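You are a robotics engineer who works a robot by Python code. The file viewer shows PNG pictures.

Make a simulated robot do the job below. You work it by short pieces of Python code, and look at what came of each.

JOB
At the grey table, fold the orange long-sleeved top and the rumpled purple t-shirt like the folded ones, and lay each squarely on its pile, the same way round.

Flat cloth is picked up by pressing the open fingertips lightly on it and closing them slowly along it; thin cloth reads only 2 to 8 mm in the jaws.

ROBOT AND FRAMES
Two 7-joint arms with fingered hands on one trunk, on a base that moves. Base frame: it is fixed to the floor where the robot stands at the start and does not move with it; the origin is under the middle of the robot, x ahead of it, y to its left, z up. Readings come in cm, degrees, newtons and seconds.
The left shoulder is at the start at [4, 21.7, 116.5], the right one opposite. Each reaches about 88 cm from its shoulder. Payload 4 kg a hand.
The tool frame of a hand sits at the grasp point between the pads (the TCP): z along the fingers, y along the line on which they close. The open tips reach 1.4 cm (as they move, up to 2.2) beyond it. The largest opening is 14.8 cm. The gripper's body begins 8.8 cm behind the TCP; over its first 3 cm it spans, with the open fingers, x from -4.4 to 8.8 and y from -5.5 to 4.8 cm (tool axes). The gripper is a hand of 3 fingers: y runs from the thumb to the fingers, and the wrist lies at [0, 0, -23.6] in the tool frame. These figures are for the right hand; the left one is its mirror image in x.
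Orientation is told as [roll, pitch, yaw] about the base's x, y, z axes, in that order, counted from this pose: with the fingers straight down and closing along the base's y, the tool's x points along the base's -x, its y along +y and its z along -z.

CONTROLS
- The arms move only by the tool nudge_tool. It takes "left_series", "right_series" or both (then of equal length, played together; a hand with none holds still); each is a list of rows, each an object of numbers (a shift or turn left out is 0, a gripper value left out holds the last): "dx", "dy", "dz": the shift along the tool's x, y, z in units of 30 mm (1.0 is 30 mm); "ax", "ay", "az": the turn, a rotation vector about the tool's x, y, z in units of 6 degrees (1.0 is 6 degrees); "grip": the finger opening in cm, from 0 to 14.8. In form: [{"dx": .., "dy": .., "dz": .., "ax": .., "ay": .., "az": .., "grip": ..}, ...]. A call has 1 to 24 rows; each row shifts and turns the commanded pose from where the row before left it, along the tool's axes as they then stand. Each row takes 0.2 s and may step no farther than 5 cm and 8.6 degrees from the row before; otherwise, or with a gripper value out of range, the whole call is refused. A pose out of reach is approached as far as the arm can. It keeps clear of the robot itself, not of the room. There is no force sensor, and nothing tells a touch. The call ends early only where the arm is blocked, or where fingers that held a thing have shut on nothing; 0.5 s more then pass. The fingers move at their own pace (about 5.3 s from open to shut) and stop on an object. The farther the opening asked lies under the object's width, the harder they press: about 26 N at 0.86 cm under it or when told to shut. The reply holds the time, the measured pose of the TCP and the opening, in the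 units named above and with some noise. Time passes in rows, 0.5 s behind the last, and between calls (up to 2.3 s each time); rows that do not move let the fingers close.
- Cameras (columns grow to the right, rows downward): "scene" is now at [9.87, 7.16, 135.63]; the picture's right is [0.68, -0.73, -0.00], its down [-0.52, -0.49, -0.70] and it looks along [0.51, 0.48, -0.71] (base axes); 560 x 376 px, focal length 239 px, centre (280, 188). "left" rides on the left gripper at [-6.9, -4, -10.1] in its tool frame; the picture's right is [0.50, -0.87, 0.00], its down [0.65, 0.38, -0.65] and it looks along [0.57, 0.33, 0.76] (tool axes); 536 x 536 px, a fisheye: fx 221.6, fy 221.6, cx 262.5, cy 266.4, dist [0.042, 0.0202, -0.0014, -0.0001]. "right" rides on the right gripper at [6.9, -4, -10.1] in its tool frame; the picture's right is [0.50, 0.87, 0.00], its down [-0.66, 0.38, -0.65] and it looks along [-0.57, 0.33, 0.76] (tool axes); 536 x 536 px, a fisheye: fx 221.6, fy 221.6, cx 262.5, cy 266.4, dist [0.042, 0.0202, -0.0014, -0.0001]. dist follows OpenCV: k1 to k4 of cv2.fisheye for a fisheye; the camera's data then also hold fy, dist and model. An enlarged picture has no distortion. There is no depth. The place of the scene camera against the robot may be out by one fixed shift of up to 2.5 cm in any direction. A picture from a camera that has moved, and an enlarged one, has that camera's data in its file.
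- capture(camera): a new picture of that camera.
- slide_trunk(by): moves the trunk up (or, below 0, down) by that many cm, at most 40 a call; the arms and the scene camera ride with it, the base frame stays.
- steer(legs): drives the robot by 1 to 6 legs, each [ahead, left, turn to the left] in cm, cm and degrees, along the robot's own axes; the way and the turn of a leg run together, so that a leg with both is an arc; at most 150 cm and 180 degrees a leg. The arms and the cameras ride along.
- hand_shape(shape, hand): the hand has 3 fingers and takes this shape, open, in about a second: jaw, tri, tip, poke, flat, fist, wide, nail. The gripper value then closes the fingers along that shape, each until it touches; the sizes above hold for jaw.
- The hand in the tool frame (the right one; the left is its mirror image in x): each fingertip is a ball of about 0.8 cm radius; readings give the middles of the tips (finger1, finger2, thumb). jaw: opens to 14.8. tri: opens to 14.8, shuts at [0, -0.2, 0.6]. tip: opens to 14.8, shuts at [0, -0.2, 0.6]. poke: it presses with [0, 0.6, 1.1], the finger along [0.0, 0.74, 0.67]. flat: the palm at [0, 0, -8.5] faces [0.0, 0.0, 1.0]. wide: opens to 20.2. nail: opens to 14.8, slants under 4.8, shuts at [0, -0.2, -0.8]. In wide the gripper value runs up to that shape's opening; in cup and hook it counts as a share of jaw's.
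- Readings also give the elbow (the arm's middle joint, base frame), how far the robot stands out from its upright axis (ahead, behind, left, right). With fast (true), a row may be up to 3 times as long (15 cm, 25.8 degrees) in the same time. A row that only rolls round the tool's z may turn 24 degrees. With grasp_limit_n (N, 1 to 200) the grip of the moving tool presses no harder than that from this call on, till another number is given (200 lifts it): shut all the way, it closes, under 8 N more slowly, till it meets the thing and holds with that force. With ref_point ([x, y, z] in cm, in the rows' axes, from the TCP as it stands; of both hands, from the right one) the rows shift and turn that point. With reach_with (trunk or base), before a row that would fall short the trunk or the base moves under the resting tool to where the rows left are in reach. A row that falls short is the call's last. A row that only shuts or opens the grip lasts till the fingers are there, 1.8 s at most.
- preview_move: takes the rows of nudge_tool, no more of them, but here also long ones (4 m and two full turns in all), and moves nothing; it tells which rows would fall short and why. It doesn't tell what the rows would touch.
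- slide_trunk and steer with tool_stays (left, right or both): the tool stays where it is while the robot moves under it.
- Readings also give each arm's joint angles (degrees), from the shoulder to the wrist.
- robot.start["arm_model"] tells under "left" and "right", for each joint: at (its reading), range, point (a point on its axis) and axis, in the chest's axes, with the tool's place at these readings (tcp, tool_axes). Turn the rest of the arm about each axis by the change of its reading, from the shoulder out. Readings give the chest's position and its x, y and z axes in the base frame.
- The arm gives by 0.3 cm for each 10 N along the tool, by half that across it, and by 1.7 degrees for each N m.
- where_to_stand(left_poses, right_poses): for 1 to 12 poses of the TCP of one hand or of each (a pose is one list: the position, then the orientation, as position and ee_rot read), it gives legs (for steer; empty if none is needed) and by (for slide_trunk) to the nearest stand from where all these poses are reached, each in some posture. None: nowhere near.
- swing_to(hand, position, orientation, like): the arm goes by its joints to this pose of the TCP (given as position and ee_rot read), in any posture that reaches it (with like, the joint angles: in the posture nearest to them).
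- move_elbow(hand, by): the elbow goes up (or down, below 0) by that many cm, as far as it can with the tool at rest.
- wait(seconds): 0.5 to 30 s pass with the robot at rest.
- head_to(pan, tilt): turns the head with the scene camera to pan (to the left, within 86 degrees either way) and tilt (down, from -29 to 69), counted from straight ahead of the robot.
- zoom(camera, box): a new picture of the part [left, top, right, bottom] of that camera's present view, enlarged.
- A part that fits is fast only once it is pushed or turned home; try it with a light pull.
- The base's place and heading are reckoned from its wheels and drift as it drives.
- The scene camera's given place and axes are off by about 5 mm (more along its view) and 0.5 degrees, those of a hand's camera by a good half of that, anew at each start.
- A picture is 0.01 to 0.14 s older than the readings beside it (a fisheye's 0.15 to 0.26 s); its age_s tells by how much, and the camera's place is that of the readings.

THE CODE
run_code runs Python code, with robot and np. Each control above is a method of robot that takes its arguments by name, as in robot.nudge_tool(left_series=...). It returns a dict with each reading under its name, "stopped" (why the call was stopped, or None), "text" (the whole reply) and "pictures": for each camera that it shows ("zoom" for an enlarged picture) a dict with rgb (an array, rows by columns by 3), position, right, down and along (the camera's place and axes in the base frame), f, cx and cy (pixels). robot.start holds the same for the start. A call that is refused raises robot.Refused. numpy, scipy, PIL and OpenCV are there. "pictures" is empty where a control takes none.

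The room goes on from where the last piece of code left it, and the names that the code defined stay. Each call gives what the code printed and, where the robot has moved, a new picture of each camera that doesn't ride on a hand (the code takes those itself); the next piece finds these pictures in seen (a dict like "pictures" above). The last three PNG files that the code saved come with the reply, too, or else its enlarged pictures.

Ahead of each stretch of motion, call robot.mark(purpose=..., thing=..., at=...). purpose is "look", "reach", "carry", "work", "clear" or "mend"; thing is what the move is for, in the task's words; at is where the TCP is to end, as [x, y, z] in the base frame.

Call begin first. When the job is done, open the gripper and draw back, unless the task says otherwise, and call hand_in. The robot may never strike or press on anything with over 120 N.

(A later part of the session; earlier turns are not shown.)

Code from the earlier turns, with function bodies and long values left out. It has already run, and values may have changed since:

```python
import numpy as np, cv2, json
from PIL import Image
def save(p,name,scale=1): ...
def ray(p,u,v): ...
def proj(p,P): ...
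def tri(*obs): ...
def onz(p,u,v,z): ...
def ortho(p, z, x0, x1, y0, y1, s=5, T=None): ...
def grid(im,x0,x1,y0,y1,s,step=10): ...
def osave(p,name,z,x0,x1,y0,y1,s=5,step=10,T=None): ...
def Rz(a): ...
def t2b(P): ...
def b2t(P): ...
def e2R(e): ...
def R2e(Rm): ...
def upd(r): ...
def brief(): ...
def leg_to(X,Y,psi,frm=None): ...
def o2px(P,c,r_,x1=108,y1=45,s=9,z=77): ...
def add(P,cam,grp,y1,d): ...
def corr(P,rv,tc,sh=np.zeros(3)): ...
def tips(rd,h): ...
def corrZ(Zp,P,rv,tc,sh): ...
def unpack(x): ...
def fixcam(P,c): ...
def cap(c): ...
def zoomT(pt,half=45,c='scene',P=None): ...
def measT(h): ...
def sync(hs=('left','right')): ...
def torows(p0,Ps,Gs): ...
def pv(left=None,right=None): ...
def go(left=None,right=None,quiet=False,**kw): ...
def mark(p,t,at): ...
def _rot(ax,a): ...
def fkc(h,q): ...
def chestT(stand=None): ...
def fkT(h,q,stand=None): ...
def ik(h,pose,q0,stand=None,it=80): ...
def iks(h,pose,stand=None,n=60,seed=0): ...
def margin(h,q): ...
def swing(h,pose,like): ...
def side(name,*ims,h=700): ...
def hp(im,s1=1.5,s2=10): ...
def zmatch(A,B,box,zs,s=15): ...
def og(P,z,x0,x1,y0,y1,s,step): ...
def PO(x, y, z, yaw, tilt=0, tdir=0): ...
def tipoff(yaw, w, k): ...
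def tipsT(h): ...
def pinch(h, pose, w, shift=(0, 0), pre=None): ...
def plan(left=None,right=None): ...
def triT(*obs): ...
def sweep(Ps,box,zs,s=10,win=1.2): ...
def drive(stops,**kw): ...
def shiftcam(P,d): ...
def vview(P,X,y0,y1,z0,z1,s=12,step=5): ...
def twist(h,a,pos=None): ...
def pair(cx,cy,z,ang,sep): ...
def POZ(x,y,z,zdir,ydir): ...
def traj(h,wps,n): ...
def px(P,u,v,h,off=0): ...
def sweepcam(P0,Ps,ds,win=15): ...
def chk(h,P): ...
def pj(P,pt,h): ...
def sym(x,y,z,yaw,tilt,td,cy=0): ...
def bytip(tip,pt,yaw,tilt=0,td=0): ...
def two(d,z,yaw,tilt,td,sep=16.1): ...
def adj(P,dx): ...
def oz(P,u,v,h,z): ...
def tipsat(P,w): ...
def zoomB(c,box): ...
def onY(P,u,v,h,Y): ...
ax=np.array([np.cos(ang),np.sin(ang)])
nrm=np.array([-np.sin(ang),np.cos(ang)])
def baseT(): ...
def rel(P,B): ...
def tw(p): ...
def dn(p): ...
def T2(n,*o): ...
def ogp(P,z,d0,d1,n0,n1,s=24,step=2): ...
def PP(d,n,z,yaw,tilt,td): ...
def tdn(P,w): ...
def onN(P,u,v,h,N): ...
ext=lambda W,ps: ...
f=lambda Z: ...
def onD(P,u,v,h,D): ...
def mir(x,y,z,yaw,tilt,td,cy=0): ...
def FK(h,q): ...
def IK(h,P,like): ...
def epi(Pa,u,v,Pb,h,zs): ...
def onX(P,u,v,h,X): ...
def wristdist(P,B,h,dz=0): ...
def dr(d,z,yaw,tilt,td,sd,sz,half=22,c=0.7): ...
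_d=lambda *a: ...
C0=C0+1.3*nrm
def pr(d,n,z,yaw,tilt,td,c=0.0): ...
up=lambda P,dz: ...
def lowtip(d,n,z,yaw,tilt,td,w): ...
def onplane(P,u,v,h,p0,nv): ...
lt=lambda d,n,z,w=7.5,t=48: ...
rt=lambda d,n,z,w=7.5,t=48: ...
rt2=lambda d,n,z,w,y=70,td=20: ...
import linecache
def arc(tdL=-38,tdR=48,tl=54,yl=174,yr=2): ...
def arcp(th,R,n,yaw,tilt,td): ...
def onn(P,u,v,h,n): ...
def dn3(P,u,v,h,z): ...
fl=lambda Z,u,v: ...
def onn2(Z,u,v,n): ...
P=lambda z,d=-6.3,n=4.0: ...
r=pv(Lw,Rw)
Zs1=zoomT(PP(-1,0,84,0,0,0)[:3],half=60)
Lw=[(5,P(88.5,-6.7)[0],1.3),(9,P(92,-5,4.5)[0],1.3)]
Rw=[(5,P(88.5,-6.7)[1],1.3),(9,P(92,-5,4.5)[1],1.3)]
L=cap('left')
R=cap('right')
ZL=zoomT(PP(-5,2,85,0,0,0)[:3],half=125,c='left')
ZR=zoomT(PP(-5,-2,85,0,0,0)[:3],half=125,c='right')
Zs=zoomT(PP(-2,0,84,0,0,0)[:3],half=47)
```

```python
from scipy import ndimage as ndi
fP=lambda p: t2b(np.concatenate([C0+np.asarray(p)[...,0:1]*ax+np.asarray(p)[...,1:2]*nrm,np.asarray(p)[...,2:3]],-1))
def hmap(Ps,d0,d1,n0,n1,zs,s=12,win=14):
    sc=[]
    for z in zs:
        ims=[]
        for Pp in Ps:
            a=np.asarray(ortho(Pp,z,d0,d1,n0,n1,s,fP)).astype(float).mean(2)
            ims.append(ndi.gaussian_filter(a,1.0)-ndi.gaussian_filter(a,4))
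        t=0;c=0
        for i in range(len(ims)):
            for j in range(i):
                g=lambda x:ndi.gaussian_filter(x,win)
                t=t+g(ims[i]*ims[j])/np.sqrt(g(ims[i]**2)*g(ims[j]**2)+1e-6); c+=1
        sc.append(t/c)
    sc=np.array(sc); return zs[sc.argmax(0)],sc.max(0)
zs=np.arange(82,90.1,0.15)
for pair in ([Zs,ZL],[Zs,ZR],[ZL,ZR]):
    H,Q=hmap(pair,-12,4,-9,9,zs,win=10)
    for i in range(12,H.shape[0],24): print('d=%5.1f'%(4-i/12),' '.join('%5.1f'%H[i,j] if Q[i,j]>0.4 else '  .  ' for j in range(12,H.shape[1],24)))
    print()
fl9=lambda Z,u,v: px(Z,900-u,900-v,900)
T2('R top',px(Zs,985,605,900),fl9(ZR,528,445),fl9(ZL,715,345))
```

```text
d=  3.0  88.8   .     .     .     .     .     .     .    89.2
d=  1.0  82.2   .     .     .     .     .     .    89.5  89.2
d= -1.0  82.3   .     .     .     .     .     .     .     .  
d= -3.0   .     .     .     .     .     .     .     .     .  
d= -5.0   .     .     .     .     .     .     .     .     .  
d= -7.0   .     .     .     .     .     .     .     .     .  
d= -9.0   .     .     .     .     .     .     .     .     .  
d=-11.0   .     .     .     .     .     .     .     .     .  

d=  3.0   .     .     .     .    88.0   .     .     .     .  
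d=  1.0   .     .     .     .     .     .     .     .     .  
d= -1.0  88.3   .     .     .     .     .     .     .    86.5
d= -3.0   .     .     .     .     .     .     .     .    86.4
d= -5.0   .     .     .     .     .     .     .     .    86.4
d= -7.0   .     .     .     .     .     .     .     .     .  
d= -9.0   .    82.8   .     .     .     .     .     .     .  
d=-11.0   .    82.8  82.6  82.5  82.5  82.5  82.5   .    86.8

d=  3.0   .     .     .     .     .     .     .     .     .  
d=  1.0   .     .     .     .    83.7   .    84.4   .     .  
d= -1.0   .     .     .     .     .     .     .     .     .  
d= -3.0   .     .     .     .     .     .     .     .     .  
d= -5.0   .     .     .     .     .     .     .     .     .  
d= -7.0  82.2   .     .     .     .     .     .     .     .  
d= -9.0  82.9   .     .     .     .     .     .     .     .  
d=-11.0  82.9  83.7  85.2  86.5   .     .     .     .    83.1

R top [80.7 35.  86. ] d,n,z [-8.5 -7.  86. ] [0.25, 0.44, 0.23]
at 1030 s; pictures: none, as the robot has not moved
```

```python
Q=lambda z,d,n,tl,td: pr(d,n,z,182,tl,td)
W=[(5,(90.3,-1.5,3.8,34,-58)),(12,(85.7,-1.3,3.7,34,-58)),(14,(85.7,-1.3,3.7,34,-58)),(20,(90.2,-2.5,3.7,32,-62)),(25,(90,-7.4,3.7,30,-70)),(32,(85.2,-8.1,3.7,30,-70)),(34,(85.2,-8.1,3.7,30,-70))]
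Lw=[(n,Q(*p)[0],1.3) for n,p in W]; Rw=[(n,Q(*p)[1],1.3) for n,p in W]
r=pv(Lw,Rw)
if 'every row' in r['text']:
    mark('work','purple t-shirt: pat it flat',Lw[-1][1])
    go(Lw[:3],Rw[:3]); Z1=zoomT(PP(-1,0,84,0,0,0)[:3],half=60)
    go([(n-14,p,g) for n,p,g in Lw[3:]],[(n-14,p,g) for n,p,g in Rw[3:]]); Z2=zoomT(PP(-1,0,84,0,0,0)[:3],half=60)
    side('a.png',f(Z1),f(Z2),h=600)
    Lw=[(6,Q(89.5,-8,4,30,-70)[0],1.3),(10,PP(-6,8.5,92.5,174,38,-55),2),(16,PP(-2,16,94,160,50,-42),3)]
    Rw=[(6,Q(89.5,-8,4,30,-70)[1],1.3),(10,PP(-6,-8.5,92.5,6,38,58),2),(16,PP(-2,-16,94,20,50,48),3)]
    r=pv(Lw,Rw)
    if 'every row' in r['text']:
        mark('clear','purple t-shirt',Lw[-1][1]); go(Lw,Rw)
        ZL=zoomT(PP(0,3,83,0,0,0)[:3],half=115,c='left'); ZR=zoomT(PP(0,-3,83,0,0,0)[:3],half=115,c='right'); Zs=zoomT(PP(-1,0,84,0,0,0)[:3],half=55)
        side('b.png',f(ZL)[::-1,::-1],f(ZR)[::-1,::-1],h=900); side('c.png',f(Zs),h=900)
```

```text
left max step 1.3 max turn 2.3
right max step 1.3 max turn 2.3
every row is in reach
left fingertips at the last pose, as now bent (base frame): [[57.3, 75.0, 84.7], [59.6, 75.4, 85.1], [58.3, 77.0, 83.9]]
right fingertips at the last pose, as now bent (base frame): [[57.8, 69.5, 84.7], [60.2, 69.6, 85.1], [59.2, 67.7, 83.9]]
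left T [91.01 42.87 85.68] [ 30.4  16.2 168.2] w 1.37 q [85.7, 18.8, -68.1, 37.9, -110.7, 89.8, 75.7] elb [ 62.  67. 102.]
right T [88.59 35.73 85.63] [ 30.2 -16.7 -25.1] w 1.24 q [94.1, 1.8, -97.2, 42.4, -91.8, 64.1, 117.8] elb [ 52.  17. 106.]
t 1033.2 base T [16.6 45.6] -12.8 chest z 103.64 stopped None
left err [ 0.11 -0.04 -0.02  0.11 -0.04  0.28] tips [[-1.16, 0.74, 0.66], [1.19, 0.69, 0.6], [0.03, -1.43, 0.55]]
right err [ 0.04 -0.16 -0.07 -0.09 -0.46 -0.18] tips [[1.17, 0.73, 0.56], [-1.22, 0.73, 0.61], [-0.04, -1.42, 0.62]]
left T [84.44 45.03 85.22] [ 28.8   8.9 166.1] w 1.24 q [83.9, 28.3, -70.4, 59.6, -111.1, 96.1, 87.0] elb [ 61.  73. 101.]
right T [82.11 37.94 85.17] [ 28.6  -9.3 -23.1] w 1.3 q [96.2, 7.8, -98.4, 60.7, -92.8, 66.7, 129.5] elb [ 51.  14. 107.]
t 1038.1 base T [16.6 45.6] -12.8 chest z 103.64 stopped None
left err [-0.01 -0.04  0.02  0.03  0.01  0.32] tips [[-1.27, 0.73, 0.56], [1.19, 0.69, 0.6], [-0.01, -1.32, 0.57]]
right err [-0.   -0.11 -0.03 -0.17 -0.41 -0.32] tips [[1.17, 0.73, 0.56], [-1.22, 0.73, 0.61], [0.03, -1.32, 0.48]]
left max step 1.9 max turn 5.1
right max step 1.9 max turn 4.7
every row is in reach
left fingertips at the last pose, as now bent (base frame): [[62.3, 88.1, 92.8], [64.0, 88.0, 94.6], [63.9, 89.9, 93.1]]
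right fingertips at the last pose, as now bent (base frame): [[65.3, 57.7, 93.0], [67.0, 58.1, 94.6], [67.3, 56.3, 93.0]]
left T [94.21 54.73 93.88] [ 23.9  45.  152. ] w 2.88 q [83.1, 38.2, -57.9, 55.9, -105.9, 79.9, 53.8] elb [ 59.  79. 101.]
right T [83.93 24.43 93.91] [ 29.1 -42.9 -10.5] w 2.94 q [99.8, 30.5, -95.6, 81.9, -105.2, 47.8, 119.4] elb [ 44.   1. 109.]
t 1043.5 base T [16.6 45.6] -12.8 chest z 103.29 stopped None
left err [ 0.07 -0.06 -0.12 -0.16 -0.26  0.35] tips [[-1.98, 1.29, 0.6], [2.0, 1.14, 0.56], [0.0, -2.32, 0.56]]
right err [-0.06 -0.02 -0.09 -0.13 -0.34 -0.4 ] tips [[1.96, 1.13, 0.57], [-2.0, 1.15, 0.56], [0.03, -2.26, 0.63]]
at 1043 s; pictures: scene, a.png, b.png, c.png
```

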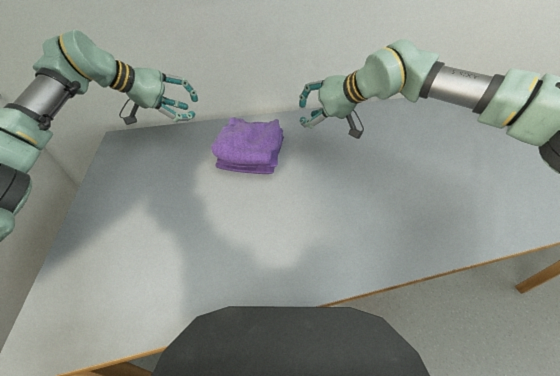

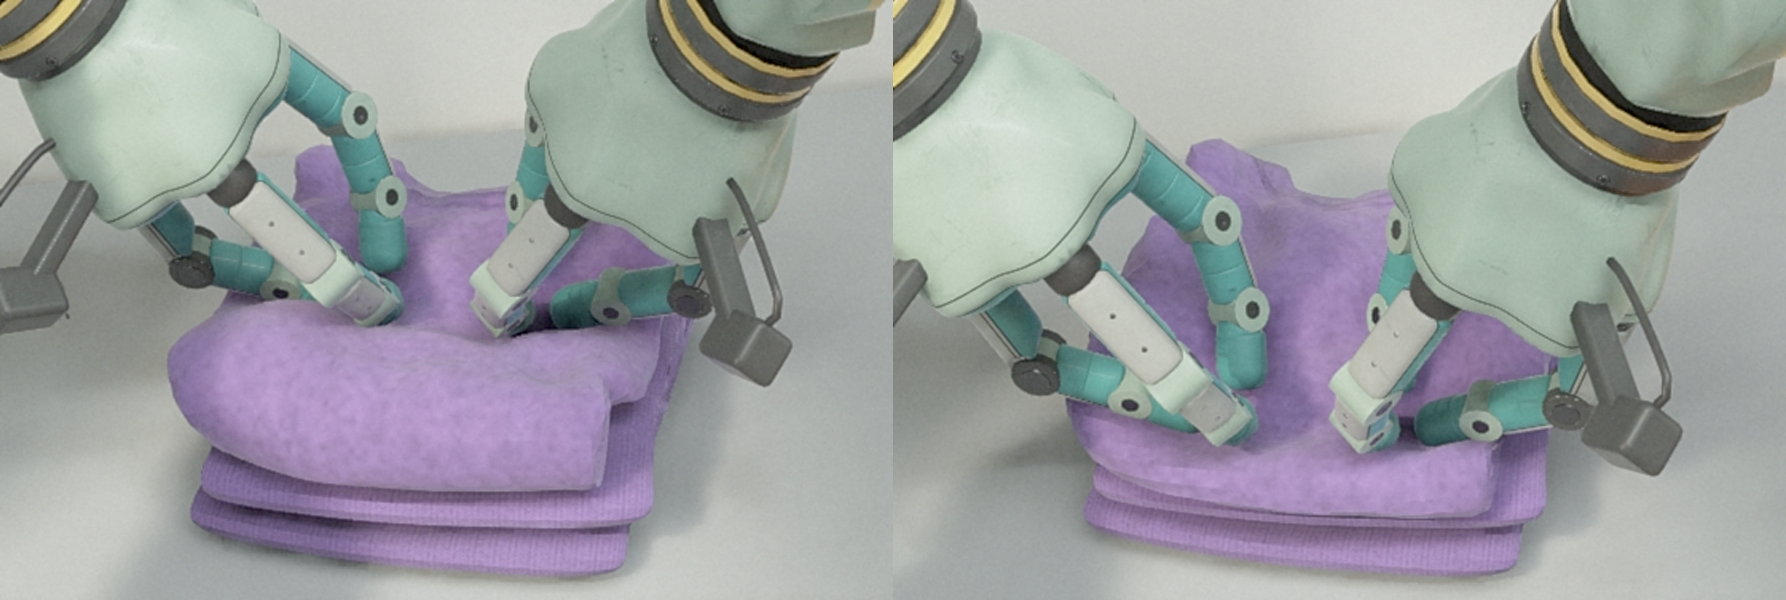

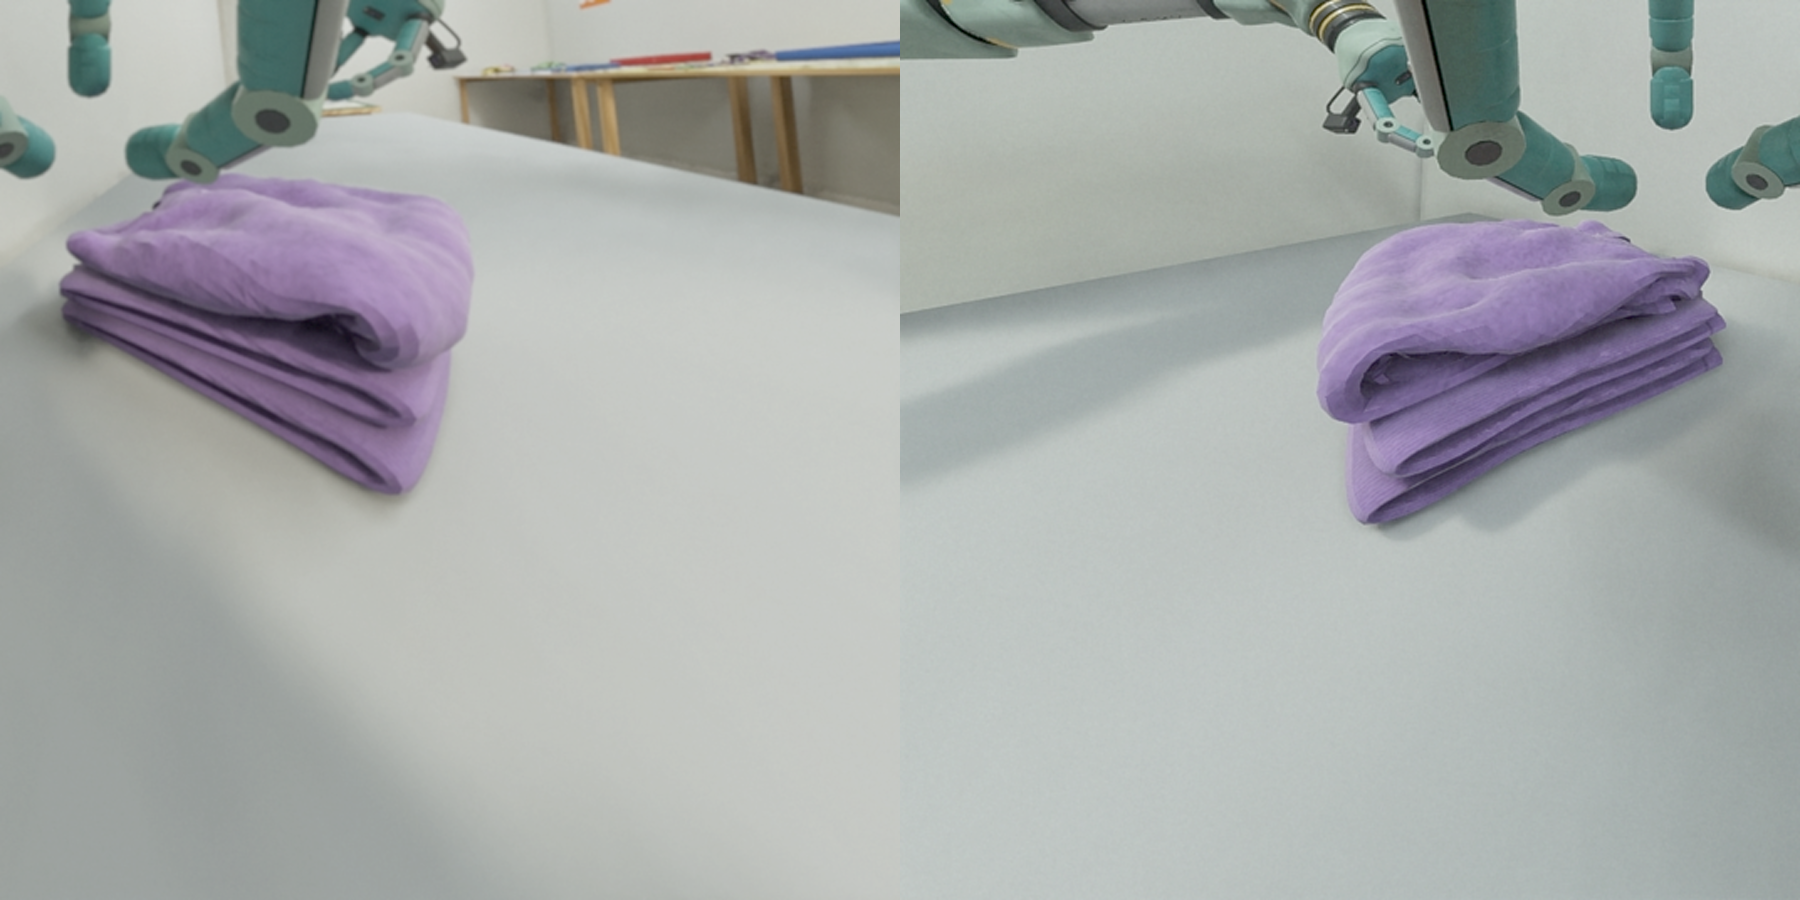

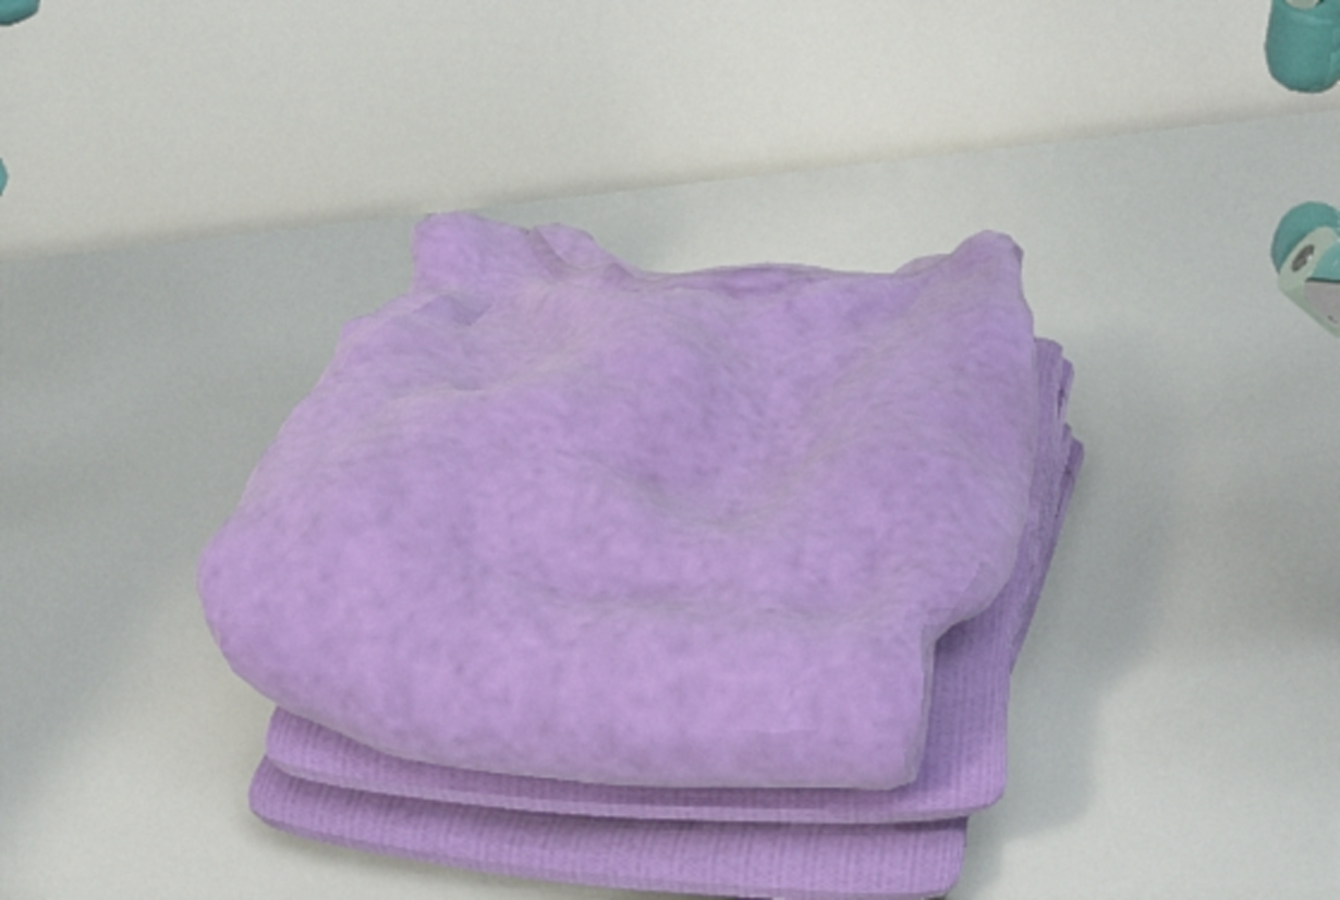

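```python
brief()
fl9=lambda Z,u,v: px(Z,900-u,900-v,900)
on9=lambda Z,u,v,n: onn(Z,900-u,900-v,900,n)
for n in (2,4,6): print(n,[on9(ZR,u,v,n).tolist() for u,v in((480,243),(540,224),(630,221))])
for n in (-3,-5,-6.5): print(n,[on9(ZL,u,v,n).tolist() for u,v in((440,200),(350,188),(250,177))])
T2('R ear',px(Zs,1000,234,900),fl9(ZR,803,262))
T2('L ear',px(Zs,440,215,900),fl9(ZL,72,236))
T2('R fold',px(Zs,912,780,900),fl9(ZR,432,412))
T2('R top',px(Zs,922,612,900),fl9(ZR,478,338))
T2('L fold',px(Zs,215,630,900),fl9(ZL,412,358))
ZO=zoomT([91,-65,83],half=50)
side('a.png',f(ZO),h=800)
```

```text
left T [94.21 54.73 93.88] [ 23.9  45.  152. ] w 2.88 q [83.1, 38.2, -57.9, 55.9, -105.9, 79.9, 53.8] elb [ 59.  79. 101.]
right T [83.93 24.43 93.91] [ 29.1 -42.9 -10.5] w 2.94 q [99.8, 30.5, -95.6, 81.9, -105.2, 47.8, 119.4] elb [ 44.   1. 109.]
t 1043.5 base T [16.6 45.6] -12.8 chest z 103.29 stopped None
2 [[-9.6, 2.0, 87.6], [-6.6, 2.0, 88.3], [-0.8, 2.0, 87.7]]
4 [[-9.5, 4.0, 87.1], [-6.3, 4.0, 87.8], [-0.1, 4.0, 87.2]]
6 [[-9.4, 6.0, 86.6], [-6.0, 6.0, 87.4], [0.6, 6.0, 86.7]]
-3 [[-10.0, -3.0, 86.7], [-5.8, -3.0, 87.0], [0.6, -3.0, 87.3]]
-5 [[-10.0, -5.0, 86.2], [-5.4, -5.0, 86.5], [1.4, -5.0, 86.8]]
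-6.5 [[-9.9, -6.5, 85.7], [-5.2, -6.5, 86.1], [2.0, -6.5, 86.4]]
R ear [96.9 29.6 85.1] d,n,z [ 8.6 -7.  85.1] [0.1, 0.1]
L ear [101.8  43.8  84.8] d,n,z [ 8.7  8.  84.8] [0.28, 0.28]
R fold [77.9 35.9 83.4] d,n,z [-11.4  -7.1  83.4] [0.34, 0.34]
R top [79.2 35.2 86.3] d,n,z [-10.   -7.3  86.3] [0.14, 0.14]
L fold [85.  50.3 84.3] d,n,z [-9.2  8.8 84.3] [0.05, 0.05]
at 1043 s; pictures: a.png
```

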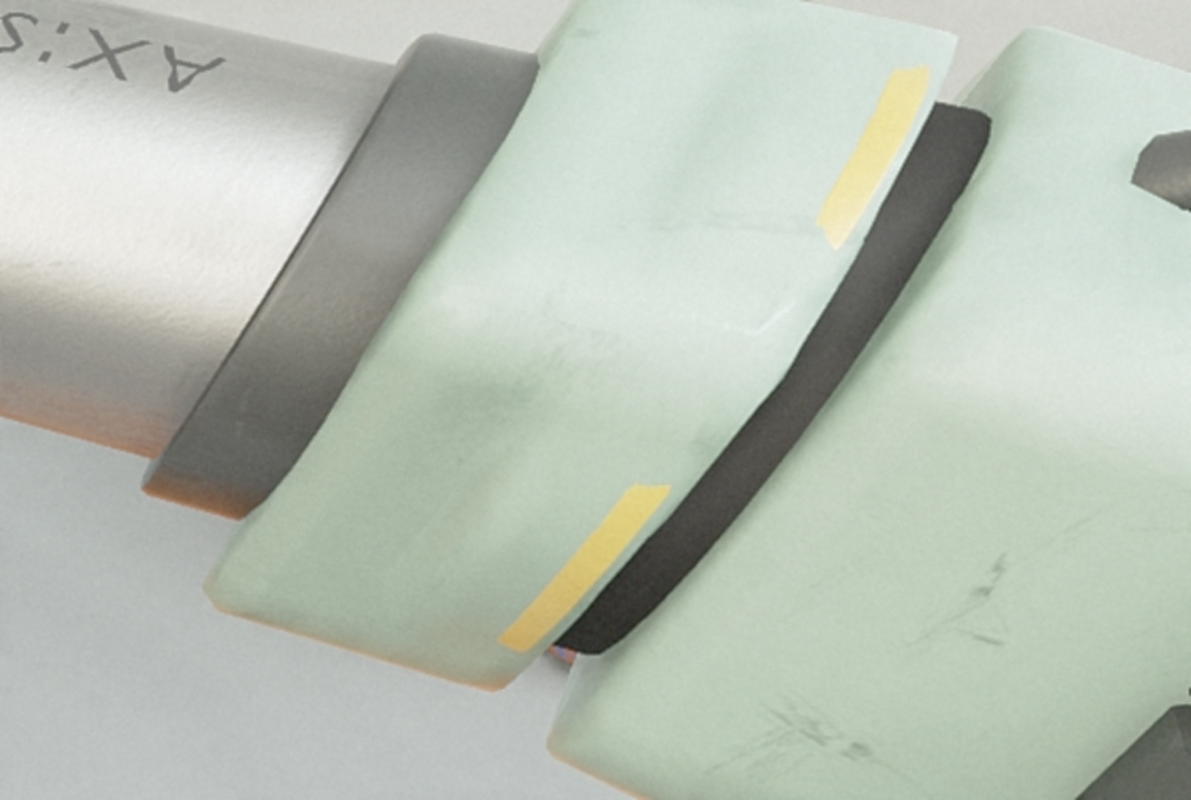

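```python
Lw=[(8,PP(-3,13,100,115,45,-32),4.5),(16,PP(-3,9,105,70,42,-20),6)]
Rw=[(8,PP(-12,-18,99,50,42,38),4.5),(16,PP(-26,-20,102,85,35,25),6)]
r=pv(Lw,Rw)
if 'every row' in r['text']:
    mark('clear','purple t-shirt',Lw[-1][1]); go(Lw,Rw)
    L=cap('left'); ZL=zoomT(PP(1,0,85,0,0,0)[:3],half=105,c='left'); S0=cap('scene')
    side('a.png',f(L),f(ZL),h=850)
    Image.fromarray(ogp(L,85,-16,16,-14,14,26).astype(np.uint8)).save('b.png')
    ZO=zoomT([91,-65,83],half=50); side('c.png',f(ZO),h=800)
```

```text
left max step 1.1 max turn 8.1
right max step 2.4 max turn 6.5
every row is in reach
left fingertips at the last pose, as now bent (base frame): [[62.8, 83.9, 103.7], [61.9, 80.0, 103.7], [64.9, 81.4, 106.0]]
right fingertips at the last pose, as now bent (base frame): [[42.3, 49.0, 100.2], [41.9, 52.8, 101.3], [45.0, 50.7, 102.5]]
left T [ 91.08  48.41 104.91] [-42.   -0.   51.7] w 5.77 q [104.2, 33.2, -78.6, 68.8, -118.4, 83.9, -12.2] elb [ 60.  76. 112.]
right T [ 59.85  28.35 101.77] [-31.5 -16.5  70.8] w 5.82 q [137.4, 31.7, -110.0, 126.8, -109.4, 73.4, 86.8] elb [ 34.   2. 127.]
t 1047.2 base T [16.6 45.6] -12.8 chest z 103.62 stopped None
left err [ 0.1  -0.06 -0.09  0.   -0.    0.2 ] tips [[-3.14, 1.93, 0.61], [3.18, 1.86, 0.6], [0.0, -3.8, 0.55]]
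right err [-0.11  0.09 -0.23 -0.27  0.17 -0.39] tips [[3.1, 1.9, 0.64], [-3.28, 1.92, 0.7], [0.0, -3.82, 0.58]]
at 1047 s; pictures: scene, a.png, b.png, c.png
```

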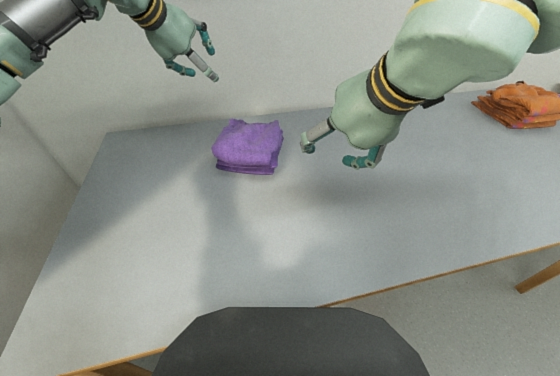

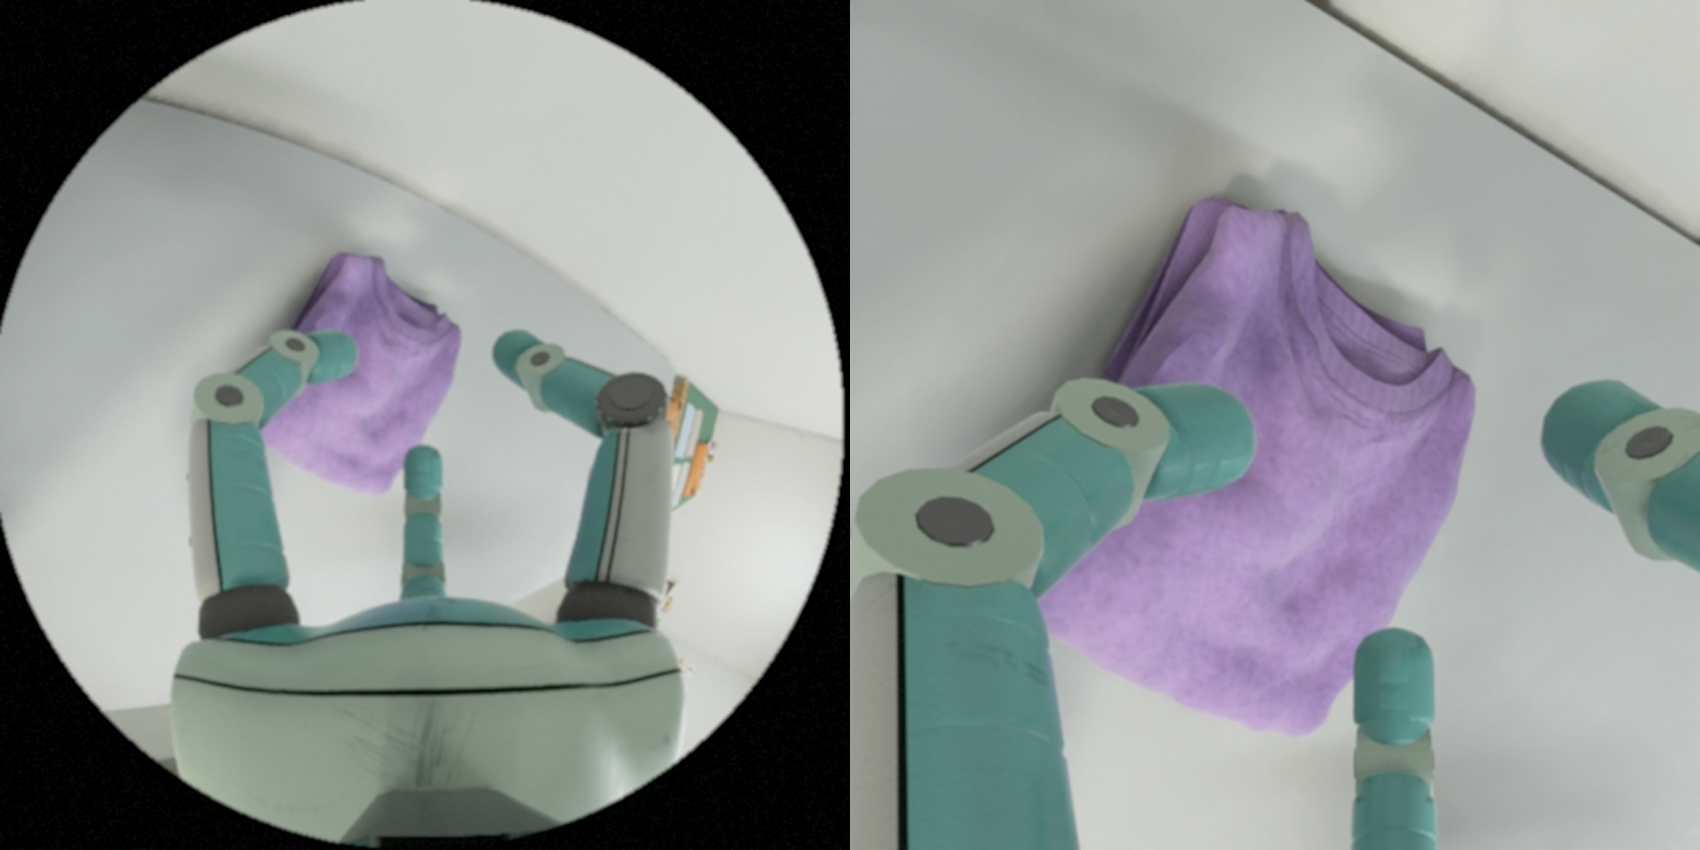

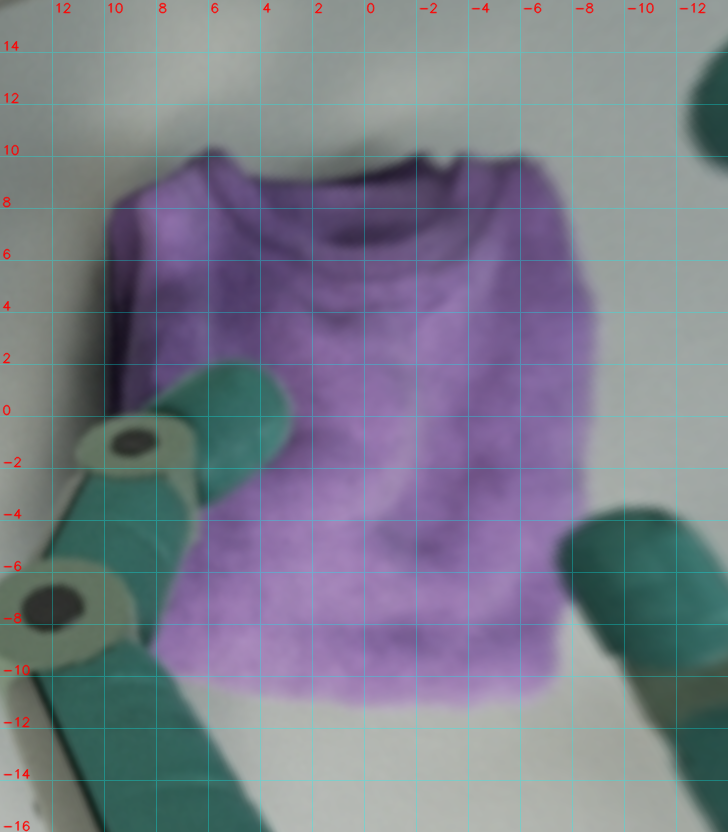

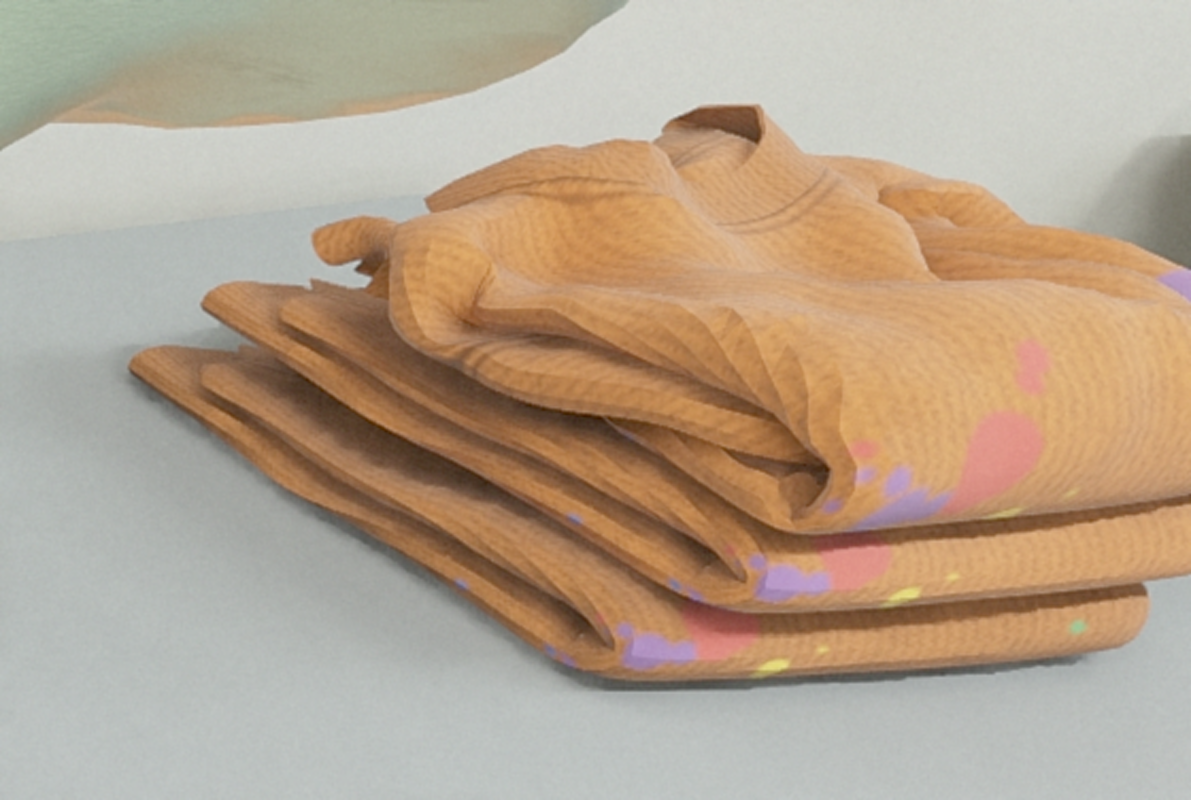

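```python
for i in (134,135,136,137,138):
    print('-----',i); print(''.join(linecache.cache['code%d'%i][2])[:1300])
def ray(Z,u,v,h=800): 
    a=oz(Z,u,v,h,78.2); b=oz(Z,u,v,h,90); return a,b
for nm,(u,v) in dict(base_nl=(600,680),base_nr=(1120,648),base_fl=(130,372),m1top=(640,612),m2top=(770,535),foldlow=(810,530),foldtop=(840,370),foldtop2=(1000,290),collar=(755,105),collar2=(640,142),lsh=(400,230),ear=(315,240)).items():
    print(nm,[oz(ZO,u,v,800,z)[:2].tolist() for z in (78.2,81,84,86,88,90)])
R=cap('right'); side('a.png',f(R),f(cap('left')),h=800)
```

```text
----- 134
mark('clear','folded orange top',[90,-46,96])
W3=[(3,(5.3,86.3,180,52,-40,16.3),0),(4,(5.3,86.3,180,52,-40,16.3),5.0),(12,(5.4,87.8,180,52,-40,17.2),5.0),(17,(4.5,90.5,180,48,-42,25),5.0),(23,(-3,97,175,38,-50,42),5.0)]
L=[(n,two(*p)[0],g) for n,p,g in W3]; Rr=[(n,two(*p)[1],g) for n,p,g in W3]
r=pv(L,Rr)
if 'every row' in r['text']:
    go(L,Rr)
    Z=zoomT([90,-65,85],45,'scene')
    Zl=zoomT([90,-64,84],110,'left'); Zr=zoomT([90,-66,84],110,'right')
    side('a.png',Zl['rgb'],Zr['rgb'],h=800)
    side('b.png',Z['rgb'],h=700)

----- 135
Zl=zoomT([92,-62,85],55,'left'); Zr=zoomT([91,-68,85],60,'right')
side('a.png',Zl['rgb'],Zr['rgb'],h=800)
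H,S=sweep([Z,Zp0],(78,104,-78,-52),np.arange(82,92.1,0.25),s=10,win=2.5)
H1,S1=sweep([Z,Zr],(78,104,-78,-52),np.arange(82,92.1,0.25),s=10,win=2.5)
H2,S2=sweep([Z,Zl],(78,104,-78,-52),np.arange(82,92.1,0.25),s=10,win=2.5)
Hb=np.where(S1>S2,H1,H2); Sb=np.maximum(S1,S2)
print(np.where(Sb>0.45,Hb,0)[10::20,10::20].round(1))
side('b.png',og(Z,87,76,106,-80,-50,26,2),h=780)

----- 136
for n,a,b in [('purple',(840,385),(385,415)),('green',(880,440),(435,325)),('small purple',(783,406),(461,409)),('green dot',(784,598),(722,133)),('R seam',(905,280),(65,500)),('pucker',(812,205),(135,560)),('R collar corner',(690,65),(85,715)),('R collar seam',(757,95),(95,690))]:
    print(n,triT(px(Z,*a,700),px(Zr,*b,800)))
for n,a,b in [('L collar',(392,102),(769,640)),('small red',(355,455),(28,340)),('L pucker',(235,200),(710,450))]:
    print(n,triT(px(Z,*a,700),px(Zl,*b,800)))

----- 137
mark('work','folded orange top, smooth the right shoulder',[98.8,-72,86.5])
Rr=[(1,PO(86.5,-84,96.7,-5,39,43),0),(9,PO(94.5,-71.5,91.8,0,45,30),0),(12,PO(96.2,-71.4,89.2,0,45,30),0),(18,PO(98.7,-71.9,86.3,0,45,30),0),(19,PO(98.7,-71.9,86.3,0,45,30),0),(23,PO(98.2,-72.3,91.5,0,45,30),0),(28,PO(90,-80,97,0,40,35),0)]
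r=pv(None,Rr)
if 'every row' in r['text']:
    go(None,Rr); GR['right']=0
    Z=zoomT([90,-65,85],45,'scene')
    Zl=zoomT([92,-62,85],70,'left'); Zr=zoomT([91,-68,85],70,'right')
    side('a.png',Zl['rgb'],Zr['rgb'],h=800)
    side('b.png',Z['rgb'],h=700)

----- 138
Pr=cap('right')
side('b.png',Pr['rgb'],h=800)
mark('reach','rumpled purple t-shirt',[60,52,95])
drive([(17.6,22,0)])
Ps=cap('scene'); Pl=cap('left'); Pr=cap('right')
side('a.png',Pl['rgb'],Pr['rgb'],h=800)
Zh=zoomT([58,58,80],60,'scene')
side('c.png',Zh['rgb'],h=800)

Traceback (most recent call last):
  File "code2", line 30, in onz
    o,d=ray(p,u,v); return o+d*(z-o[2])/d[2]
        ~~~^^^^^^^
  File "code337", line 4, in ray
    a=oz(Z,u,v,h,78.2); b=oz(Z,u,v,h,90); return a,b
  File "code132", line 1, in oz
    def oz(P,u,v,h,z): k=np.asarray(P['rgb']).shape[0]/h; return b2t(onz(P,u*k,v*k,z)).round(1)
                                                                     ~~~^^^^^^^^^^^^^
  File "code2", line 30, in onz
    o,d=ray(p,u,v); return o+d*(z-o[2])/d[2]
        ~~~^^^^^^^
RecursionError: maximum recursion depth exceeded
at 1047 s; pictures: none, as the robot has not moved
```

```python
import ast
for k in ['code%d'%i for i in range(337)]:
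    if k not in linecache.cache: continue
    s=''.join(linecache.cache[k][2])
    try: t=ast.parse(s)
    except Exception: continue
    for nd in t.body:
        if isinstance(nd,ast.FunctionDef) and nd.name=='ray':
            srcray=ast.get_source_segment(s,nd); print(k); 
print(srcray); exec(srcray,globals())
for nm,(u,v) in dict(base_nl=(600,680),base_nr=(1120,648),base_fl=(130,372),m1top=(640,612),m2top=(770,535),foldlow=(810,530),foldtop=(840,370),foldtop2=(1000,290),collar=(755,105),collar2=(640,142),lsh=(400,230),ear=(315,240)).items():
    print(nm,[oz(ZO,u,v,800,z)[:2].tolist() for z in (78.2,81,84,86,88,90)])
R=cap('right'); side('a.png',f(R),f(cap('left')),h=800)
```

```text
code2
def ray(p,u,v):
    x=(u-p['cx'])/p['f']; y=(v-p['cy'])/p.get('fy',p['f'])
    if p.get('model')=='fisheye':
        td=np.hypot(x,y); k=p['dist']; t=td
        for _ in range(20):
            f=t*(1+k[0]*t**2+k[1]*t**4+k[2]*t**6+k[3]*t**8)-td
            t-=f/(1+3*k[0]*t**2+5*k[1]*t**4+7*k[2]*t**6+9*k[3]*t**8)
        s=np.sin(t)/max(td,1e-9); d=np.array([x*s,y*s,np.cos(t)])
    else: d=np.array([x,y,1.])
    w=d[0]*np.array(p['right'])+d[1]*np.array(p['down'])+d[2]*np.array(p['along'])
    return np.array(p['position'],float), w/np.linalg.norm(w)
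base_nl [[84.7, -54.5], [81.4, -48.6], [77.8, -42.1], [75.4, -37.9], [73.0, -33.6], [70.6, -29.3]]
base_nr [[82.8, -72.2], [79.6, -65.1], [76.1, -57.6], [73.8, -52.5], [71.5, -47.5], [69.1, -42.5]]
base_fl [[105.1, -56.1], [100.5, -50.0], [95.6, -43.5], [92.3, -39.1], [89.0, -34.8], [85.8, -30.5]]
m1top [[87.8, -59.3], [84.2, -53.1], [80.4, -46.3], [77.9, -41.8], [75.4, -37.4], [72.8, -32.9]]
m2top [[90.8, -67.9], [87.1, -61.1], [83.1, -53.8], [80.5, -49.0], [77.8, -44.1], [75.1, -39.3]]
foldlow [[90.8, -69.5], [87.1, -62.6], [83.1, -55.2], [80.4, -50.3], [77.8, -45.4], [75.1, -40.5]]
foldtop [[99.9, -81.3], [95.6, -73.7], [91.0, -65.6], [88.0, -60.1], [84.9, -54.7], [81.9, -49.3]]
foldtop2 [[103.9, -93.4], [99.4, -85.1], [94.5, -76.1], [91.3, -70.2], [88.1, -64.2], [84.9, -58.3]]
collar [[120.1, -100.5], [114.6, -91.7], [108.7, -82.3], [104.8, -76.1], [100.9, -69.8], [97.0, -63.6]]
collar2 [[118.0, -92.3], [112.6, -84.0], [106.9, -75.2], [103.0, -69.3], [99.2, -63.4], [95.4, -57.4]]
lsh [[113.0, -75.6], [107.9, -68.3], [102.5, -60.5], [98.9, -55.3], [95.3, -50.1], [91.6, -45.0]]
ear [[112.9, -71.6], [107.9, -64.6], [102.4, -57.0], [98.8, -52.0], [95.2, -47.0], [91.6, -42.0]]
at 1047 s; pictures: a.png
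```

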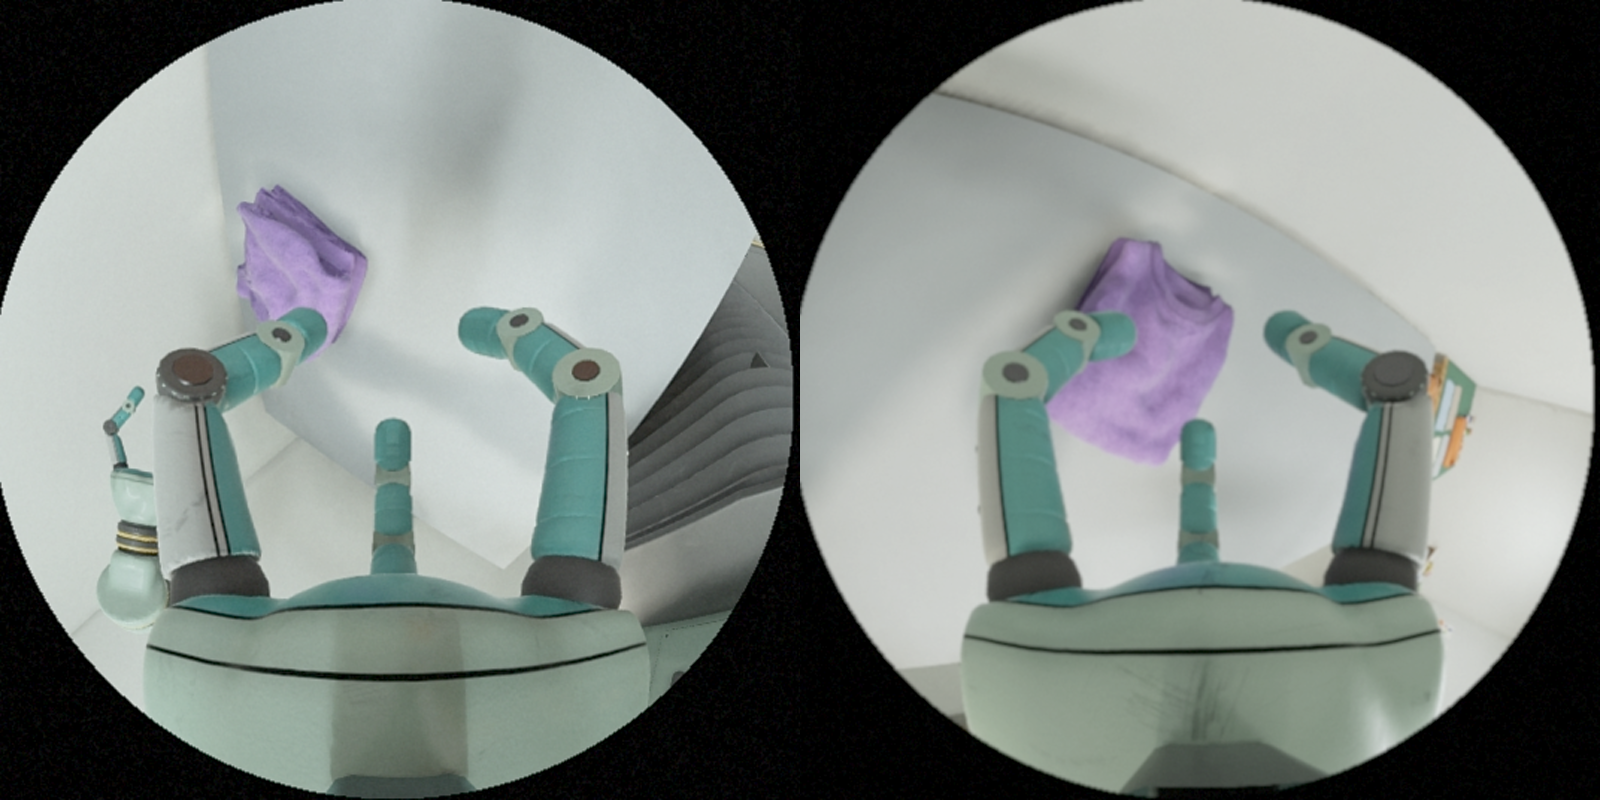

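```python
Zs=zoomT(PP(-1,0,85,0,0,0)[:3],half=46); ZR=zoomT(PP(-1,0,85,0,0,0)[:3],half=60,c='right'); ZL=zoomT(PP(-1,0,85,0,0,0)[:3],half=80,c='left')
side('a.png',f(Zs),f(ZR),h=750)
def hmap(Ps,d0,d1,n0,n1,zs,s=10,win=14,a=1.5,b=5,sh=(0,0)):
    sc=[]
    for z in zs:
        ims=[]
        for Pp in Ps:
            im=np.asarray(ortho(Pp,z,d0,d1,n0,n1,s,fP)).astype(float).mean(2)
            ims.append(np.clip(ndi.gaussian_filter(im,a)-ndi.gaussian_filter(im,b),-3,3))
        g=lambda x:ndi.gaussian_filter(x,win); best=None
        for k in sh:
            B=np.roll(ims[1],k,1)
            c=g(ims[0]*B)/np.sqrt(g(ims[0]**2)*g(B**2)+1e-6)
            best=c if best is None else np.maximum(best,c)
        sc.append(best)
    sc=np.array(sc); return zs[sc.argmax(0)],sc.max(0)
zs=np.arange(83,90.1,0.12)
for pair in ([Zs,ZR],[Zs,ZL],[ZL,ZR]):
    H,Qq=hmap(pair,-11,9,-9,9,zs,win=13,sh=(-6,-4,-2,0,2,4,6))
    for i in range(10,H.shape[0],20): print('d=%5.1f'%(9-i/10),' '.join('%5.1f'%H[i,j] if Qq[i,j]>0.42 else '  .  ' for j in range(10,H.shape[1],20)))
    print()
```

```text
d=  8.0  87.6  85.8  86.1  84.2  84.8  87.1  85.3  85.4  83.8
d=  6.0   .     .     .     .     .    85.6  85.5   .     .  
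d=  4.0   .     .     .     .     .    86.0  85.9   .     .  
d=  2.0   .     .    85.6  86.0   .    86.0  86.0   .    85.3
d=  0.0   .     .    85.9  86.7   .    85.9  86.2  86.1  83.4
d= -2.0   .     .     .    87.1  87.0  85.5   .    86.2  83.2
d= -4.0   .     .     .    87.3   .    85.5   .    86.2  84.1
d= -6.0   .     .     .     .     .    85.8  85.9  85.9  84.2
d= -8.0   .     .     .     .     .     .    85.8  85.6  85.0
d=-10.0   .     .     .     .     .     .    85.8  85.9  85.0

d=  8.0  84.2  84.0   .     .     .    90.1   .     .    85.0
d=  6.0   .     .    84.0   .    87.7   .     .    85.4  85.5
d=  4.0   .     .    84.2   .     .     .     .     .    86.7
d=  2.0  89.2   .     .     .     .     .     .    85.6  85.8
d=  0.0  89.4   .     .     .     .     .     .    85.8  85.8
d= -2.0   .     .     .     .     .     .    85.4   .     .  
d= -4.0   .     .    86.6   .     .     .    85.4   .     .  
d= -6.0  86.7   .    86.6  85.6   .    85.4  85.4   .     .  
d= -8.0  85.9   .     .    85.5  85.4  85.4  85.4   .     .  
d=-10.0  85.9   .     .     .    85.4  85.4  85.3   .    83.8

d=  8.0   .     .     .     .    84.0  83.8   .    84.2  84.3
d=  6.0   .     .     .     .     .     .     .     .    84.6
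d=  4.0  86.8   .     .     .     .     .     .     .     .  
d=  2.0  89.0   .     .     .     .     .     .     .     .  
d=  0.0   .     .     .     .     .     .     .     .     .  
d= -2.0   .     .     .     .     .     .     .     .     .  
d= -4.0  88.0   .     .     .     .     .     .     .     .  
d= -6.0   .     .     .     .     .     .     .     .     .  
d= -8.0   .     .     .     .     .     .     .     .     .  
d=-10.0  88.6   .     .     .    89.7   .     .     .    84.2
at 1047 s; pictures: a.png
```

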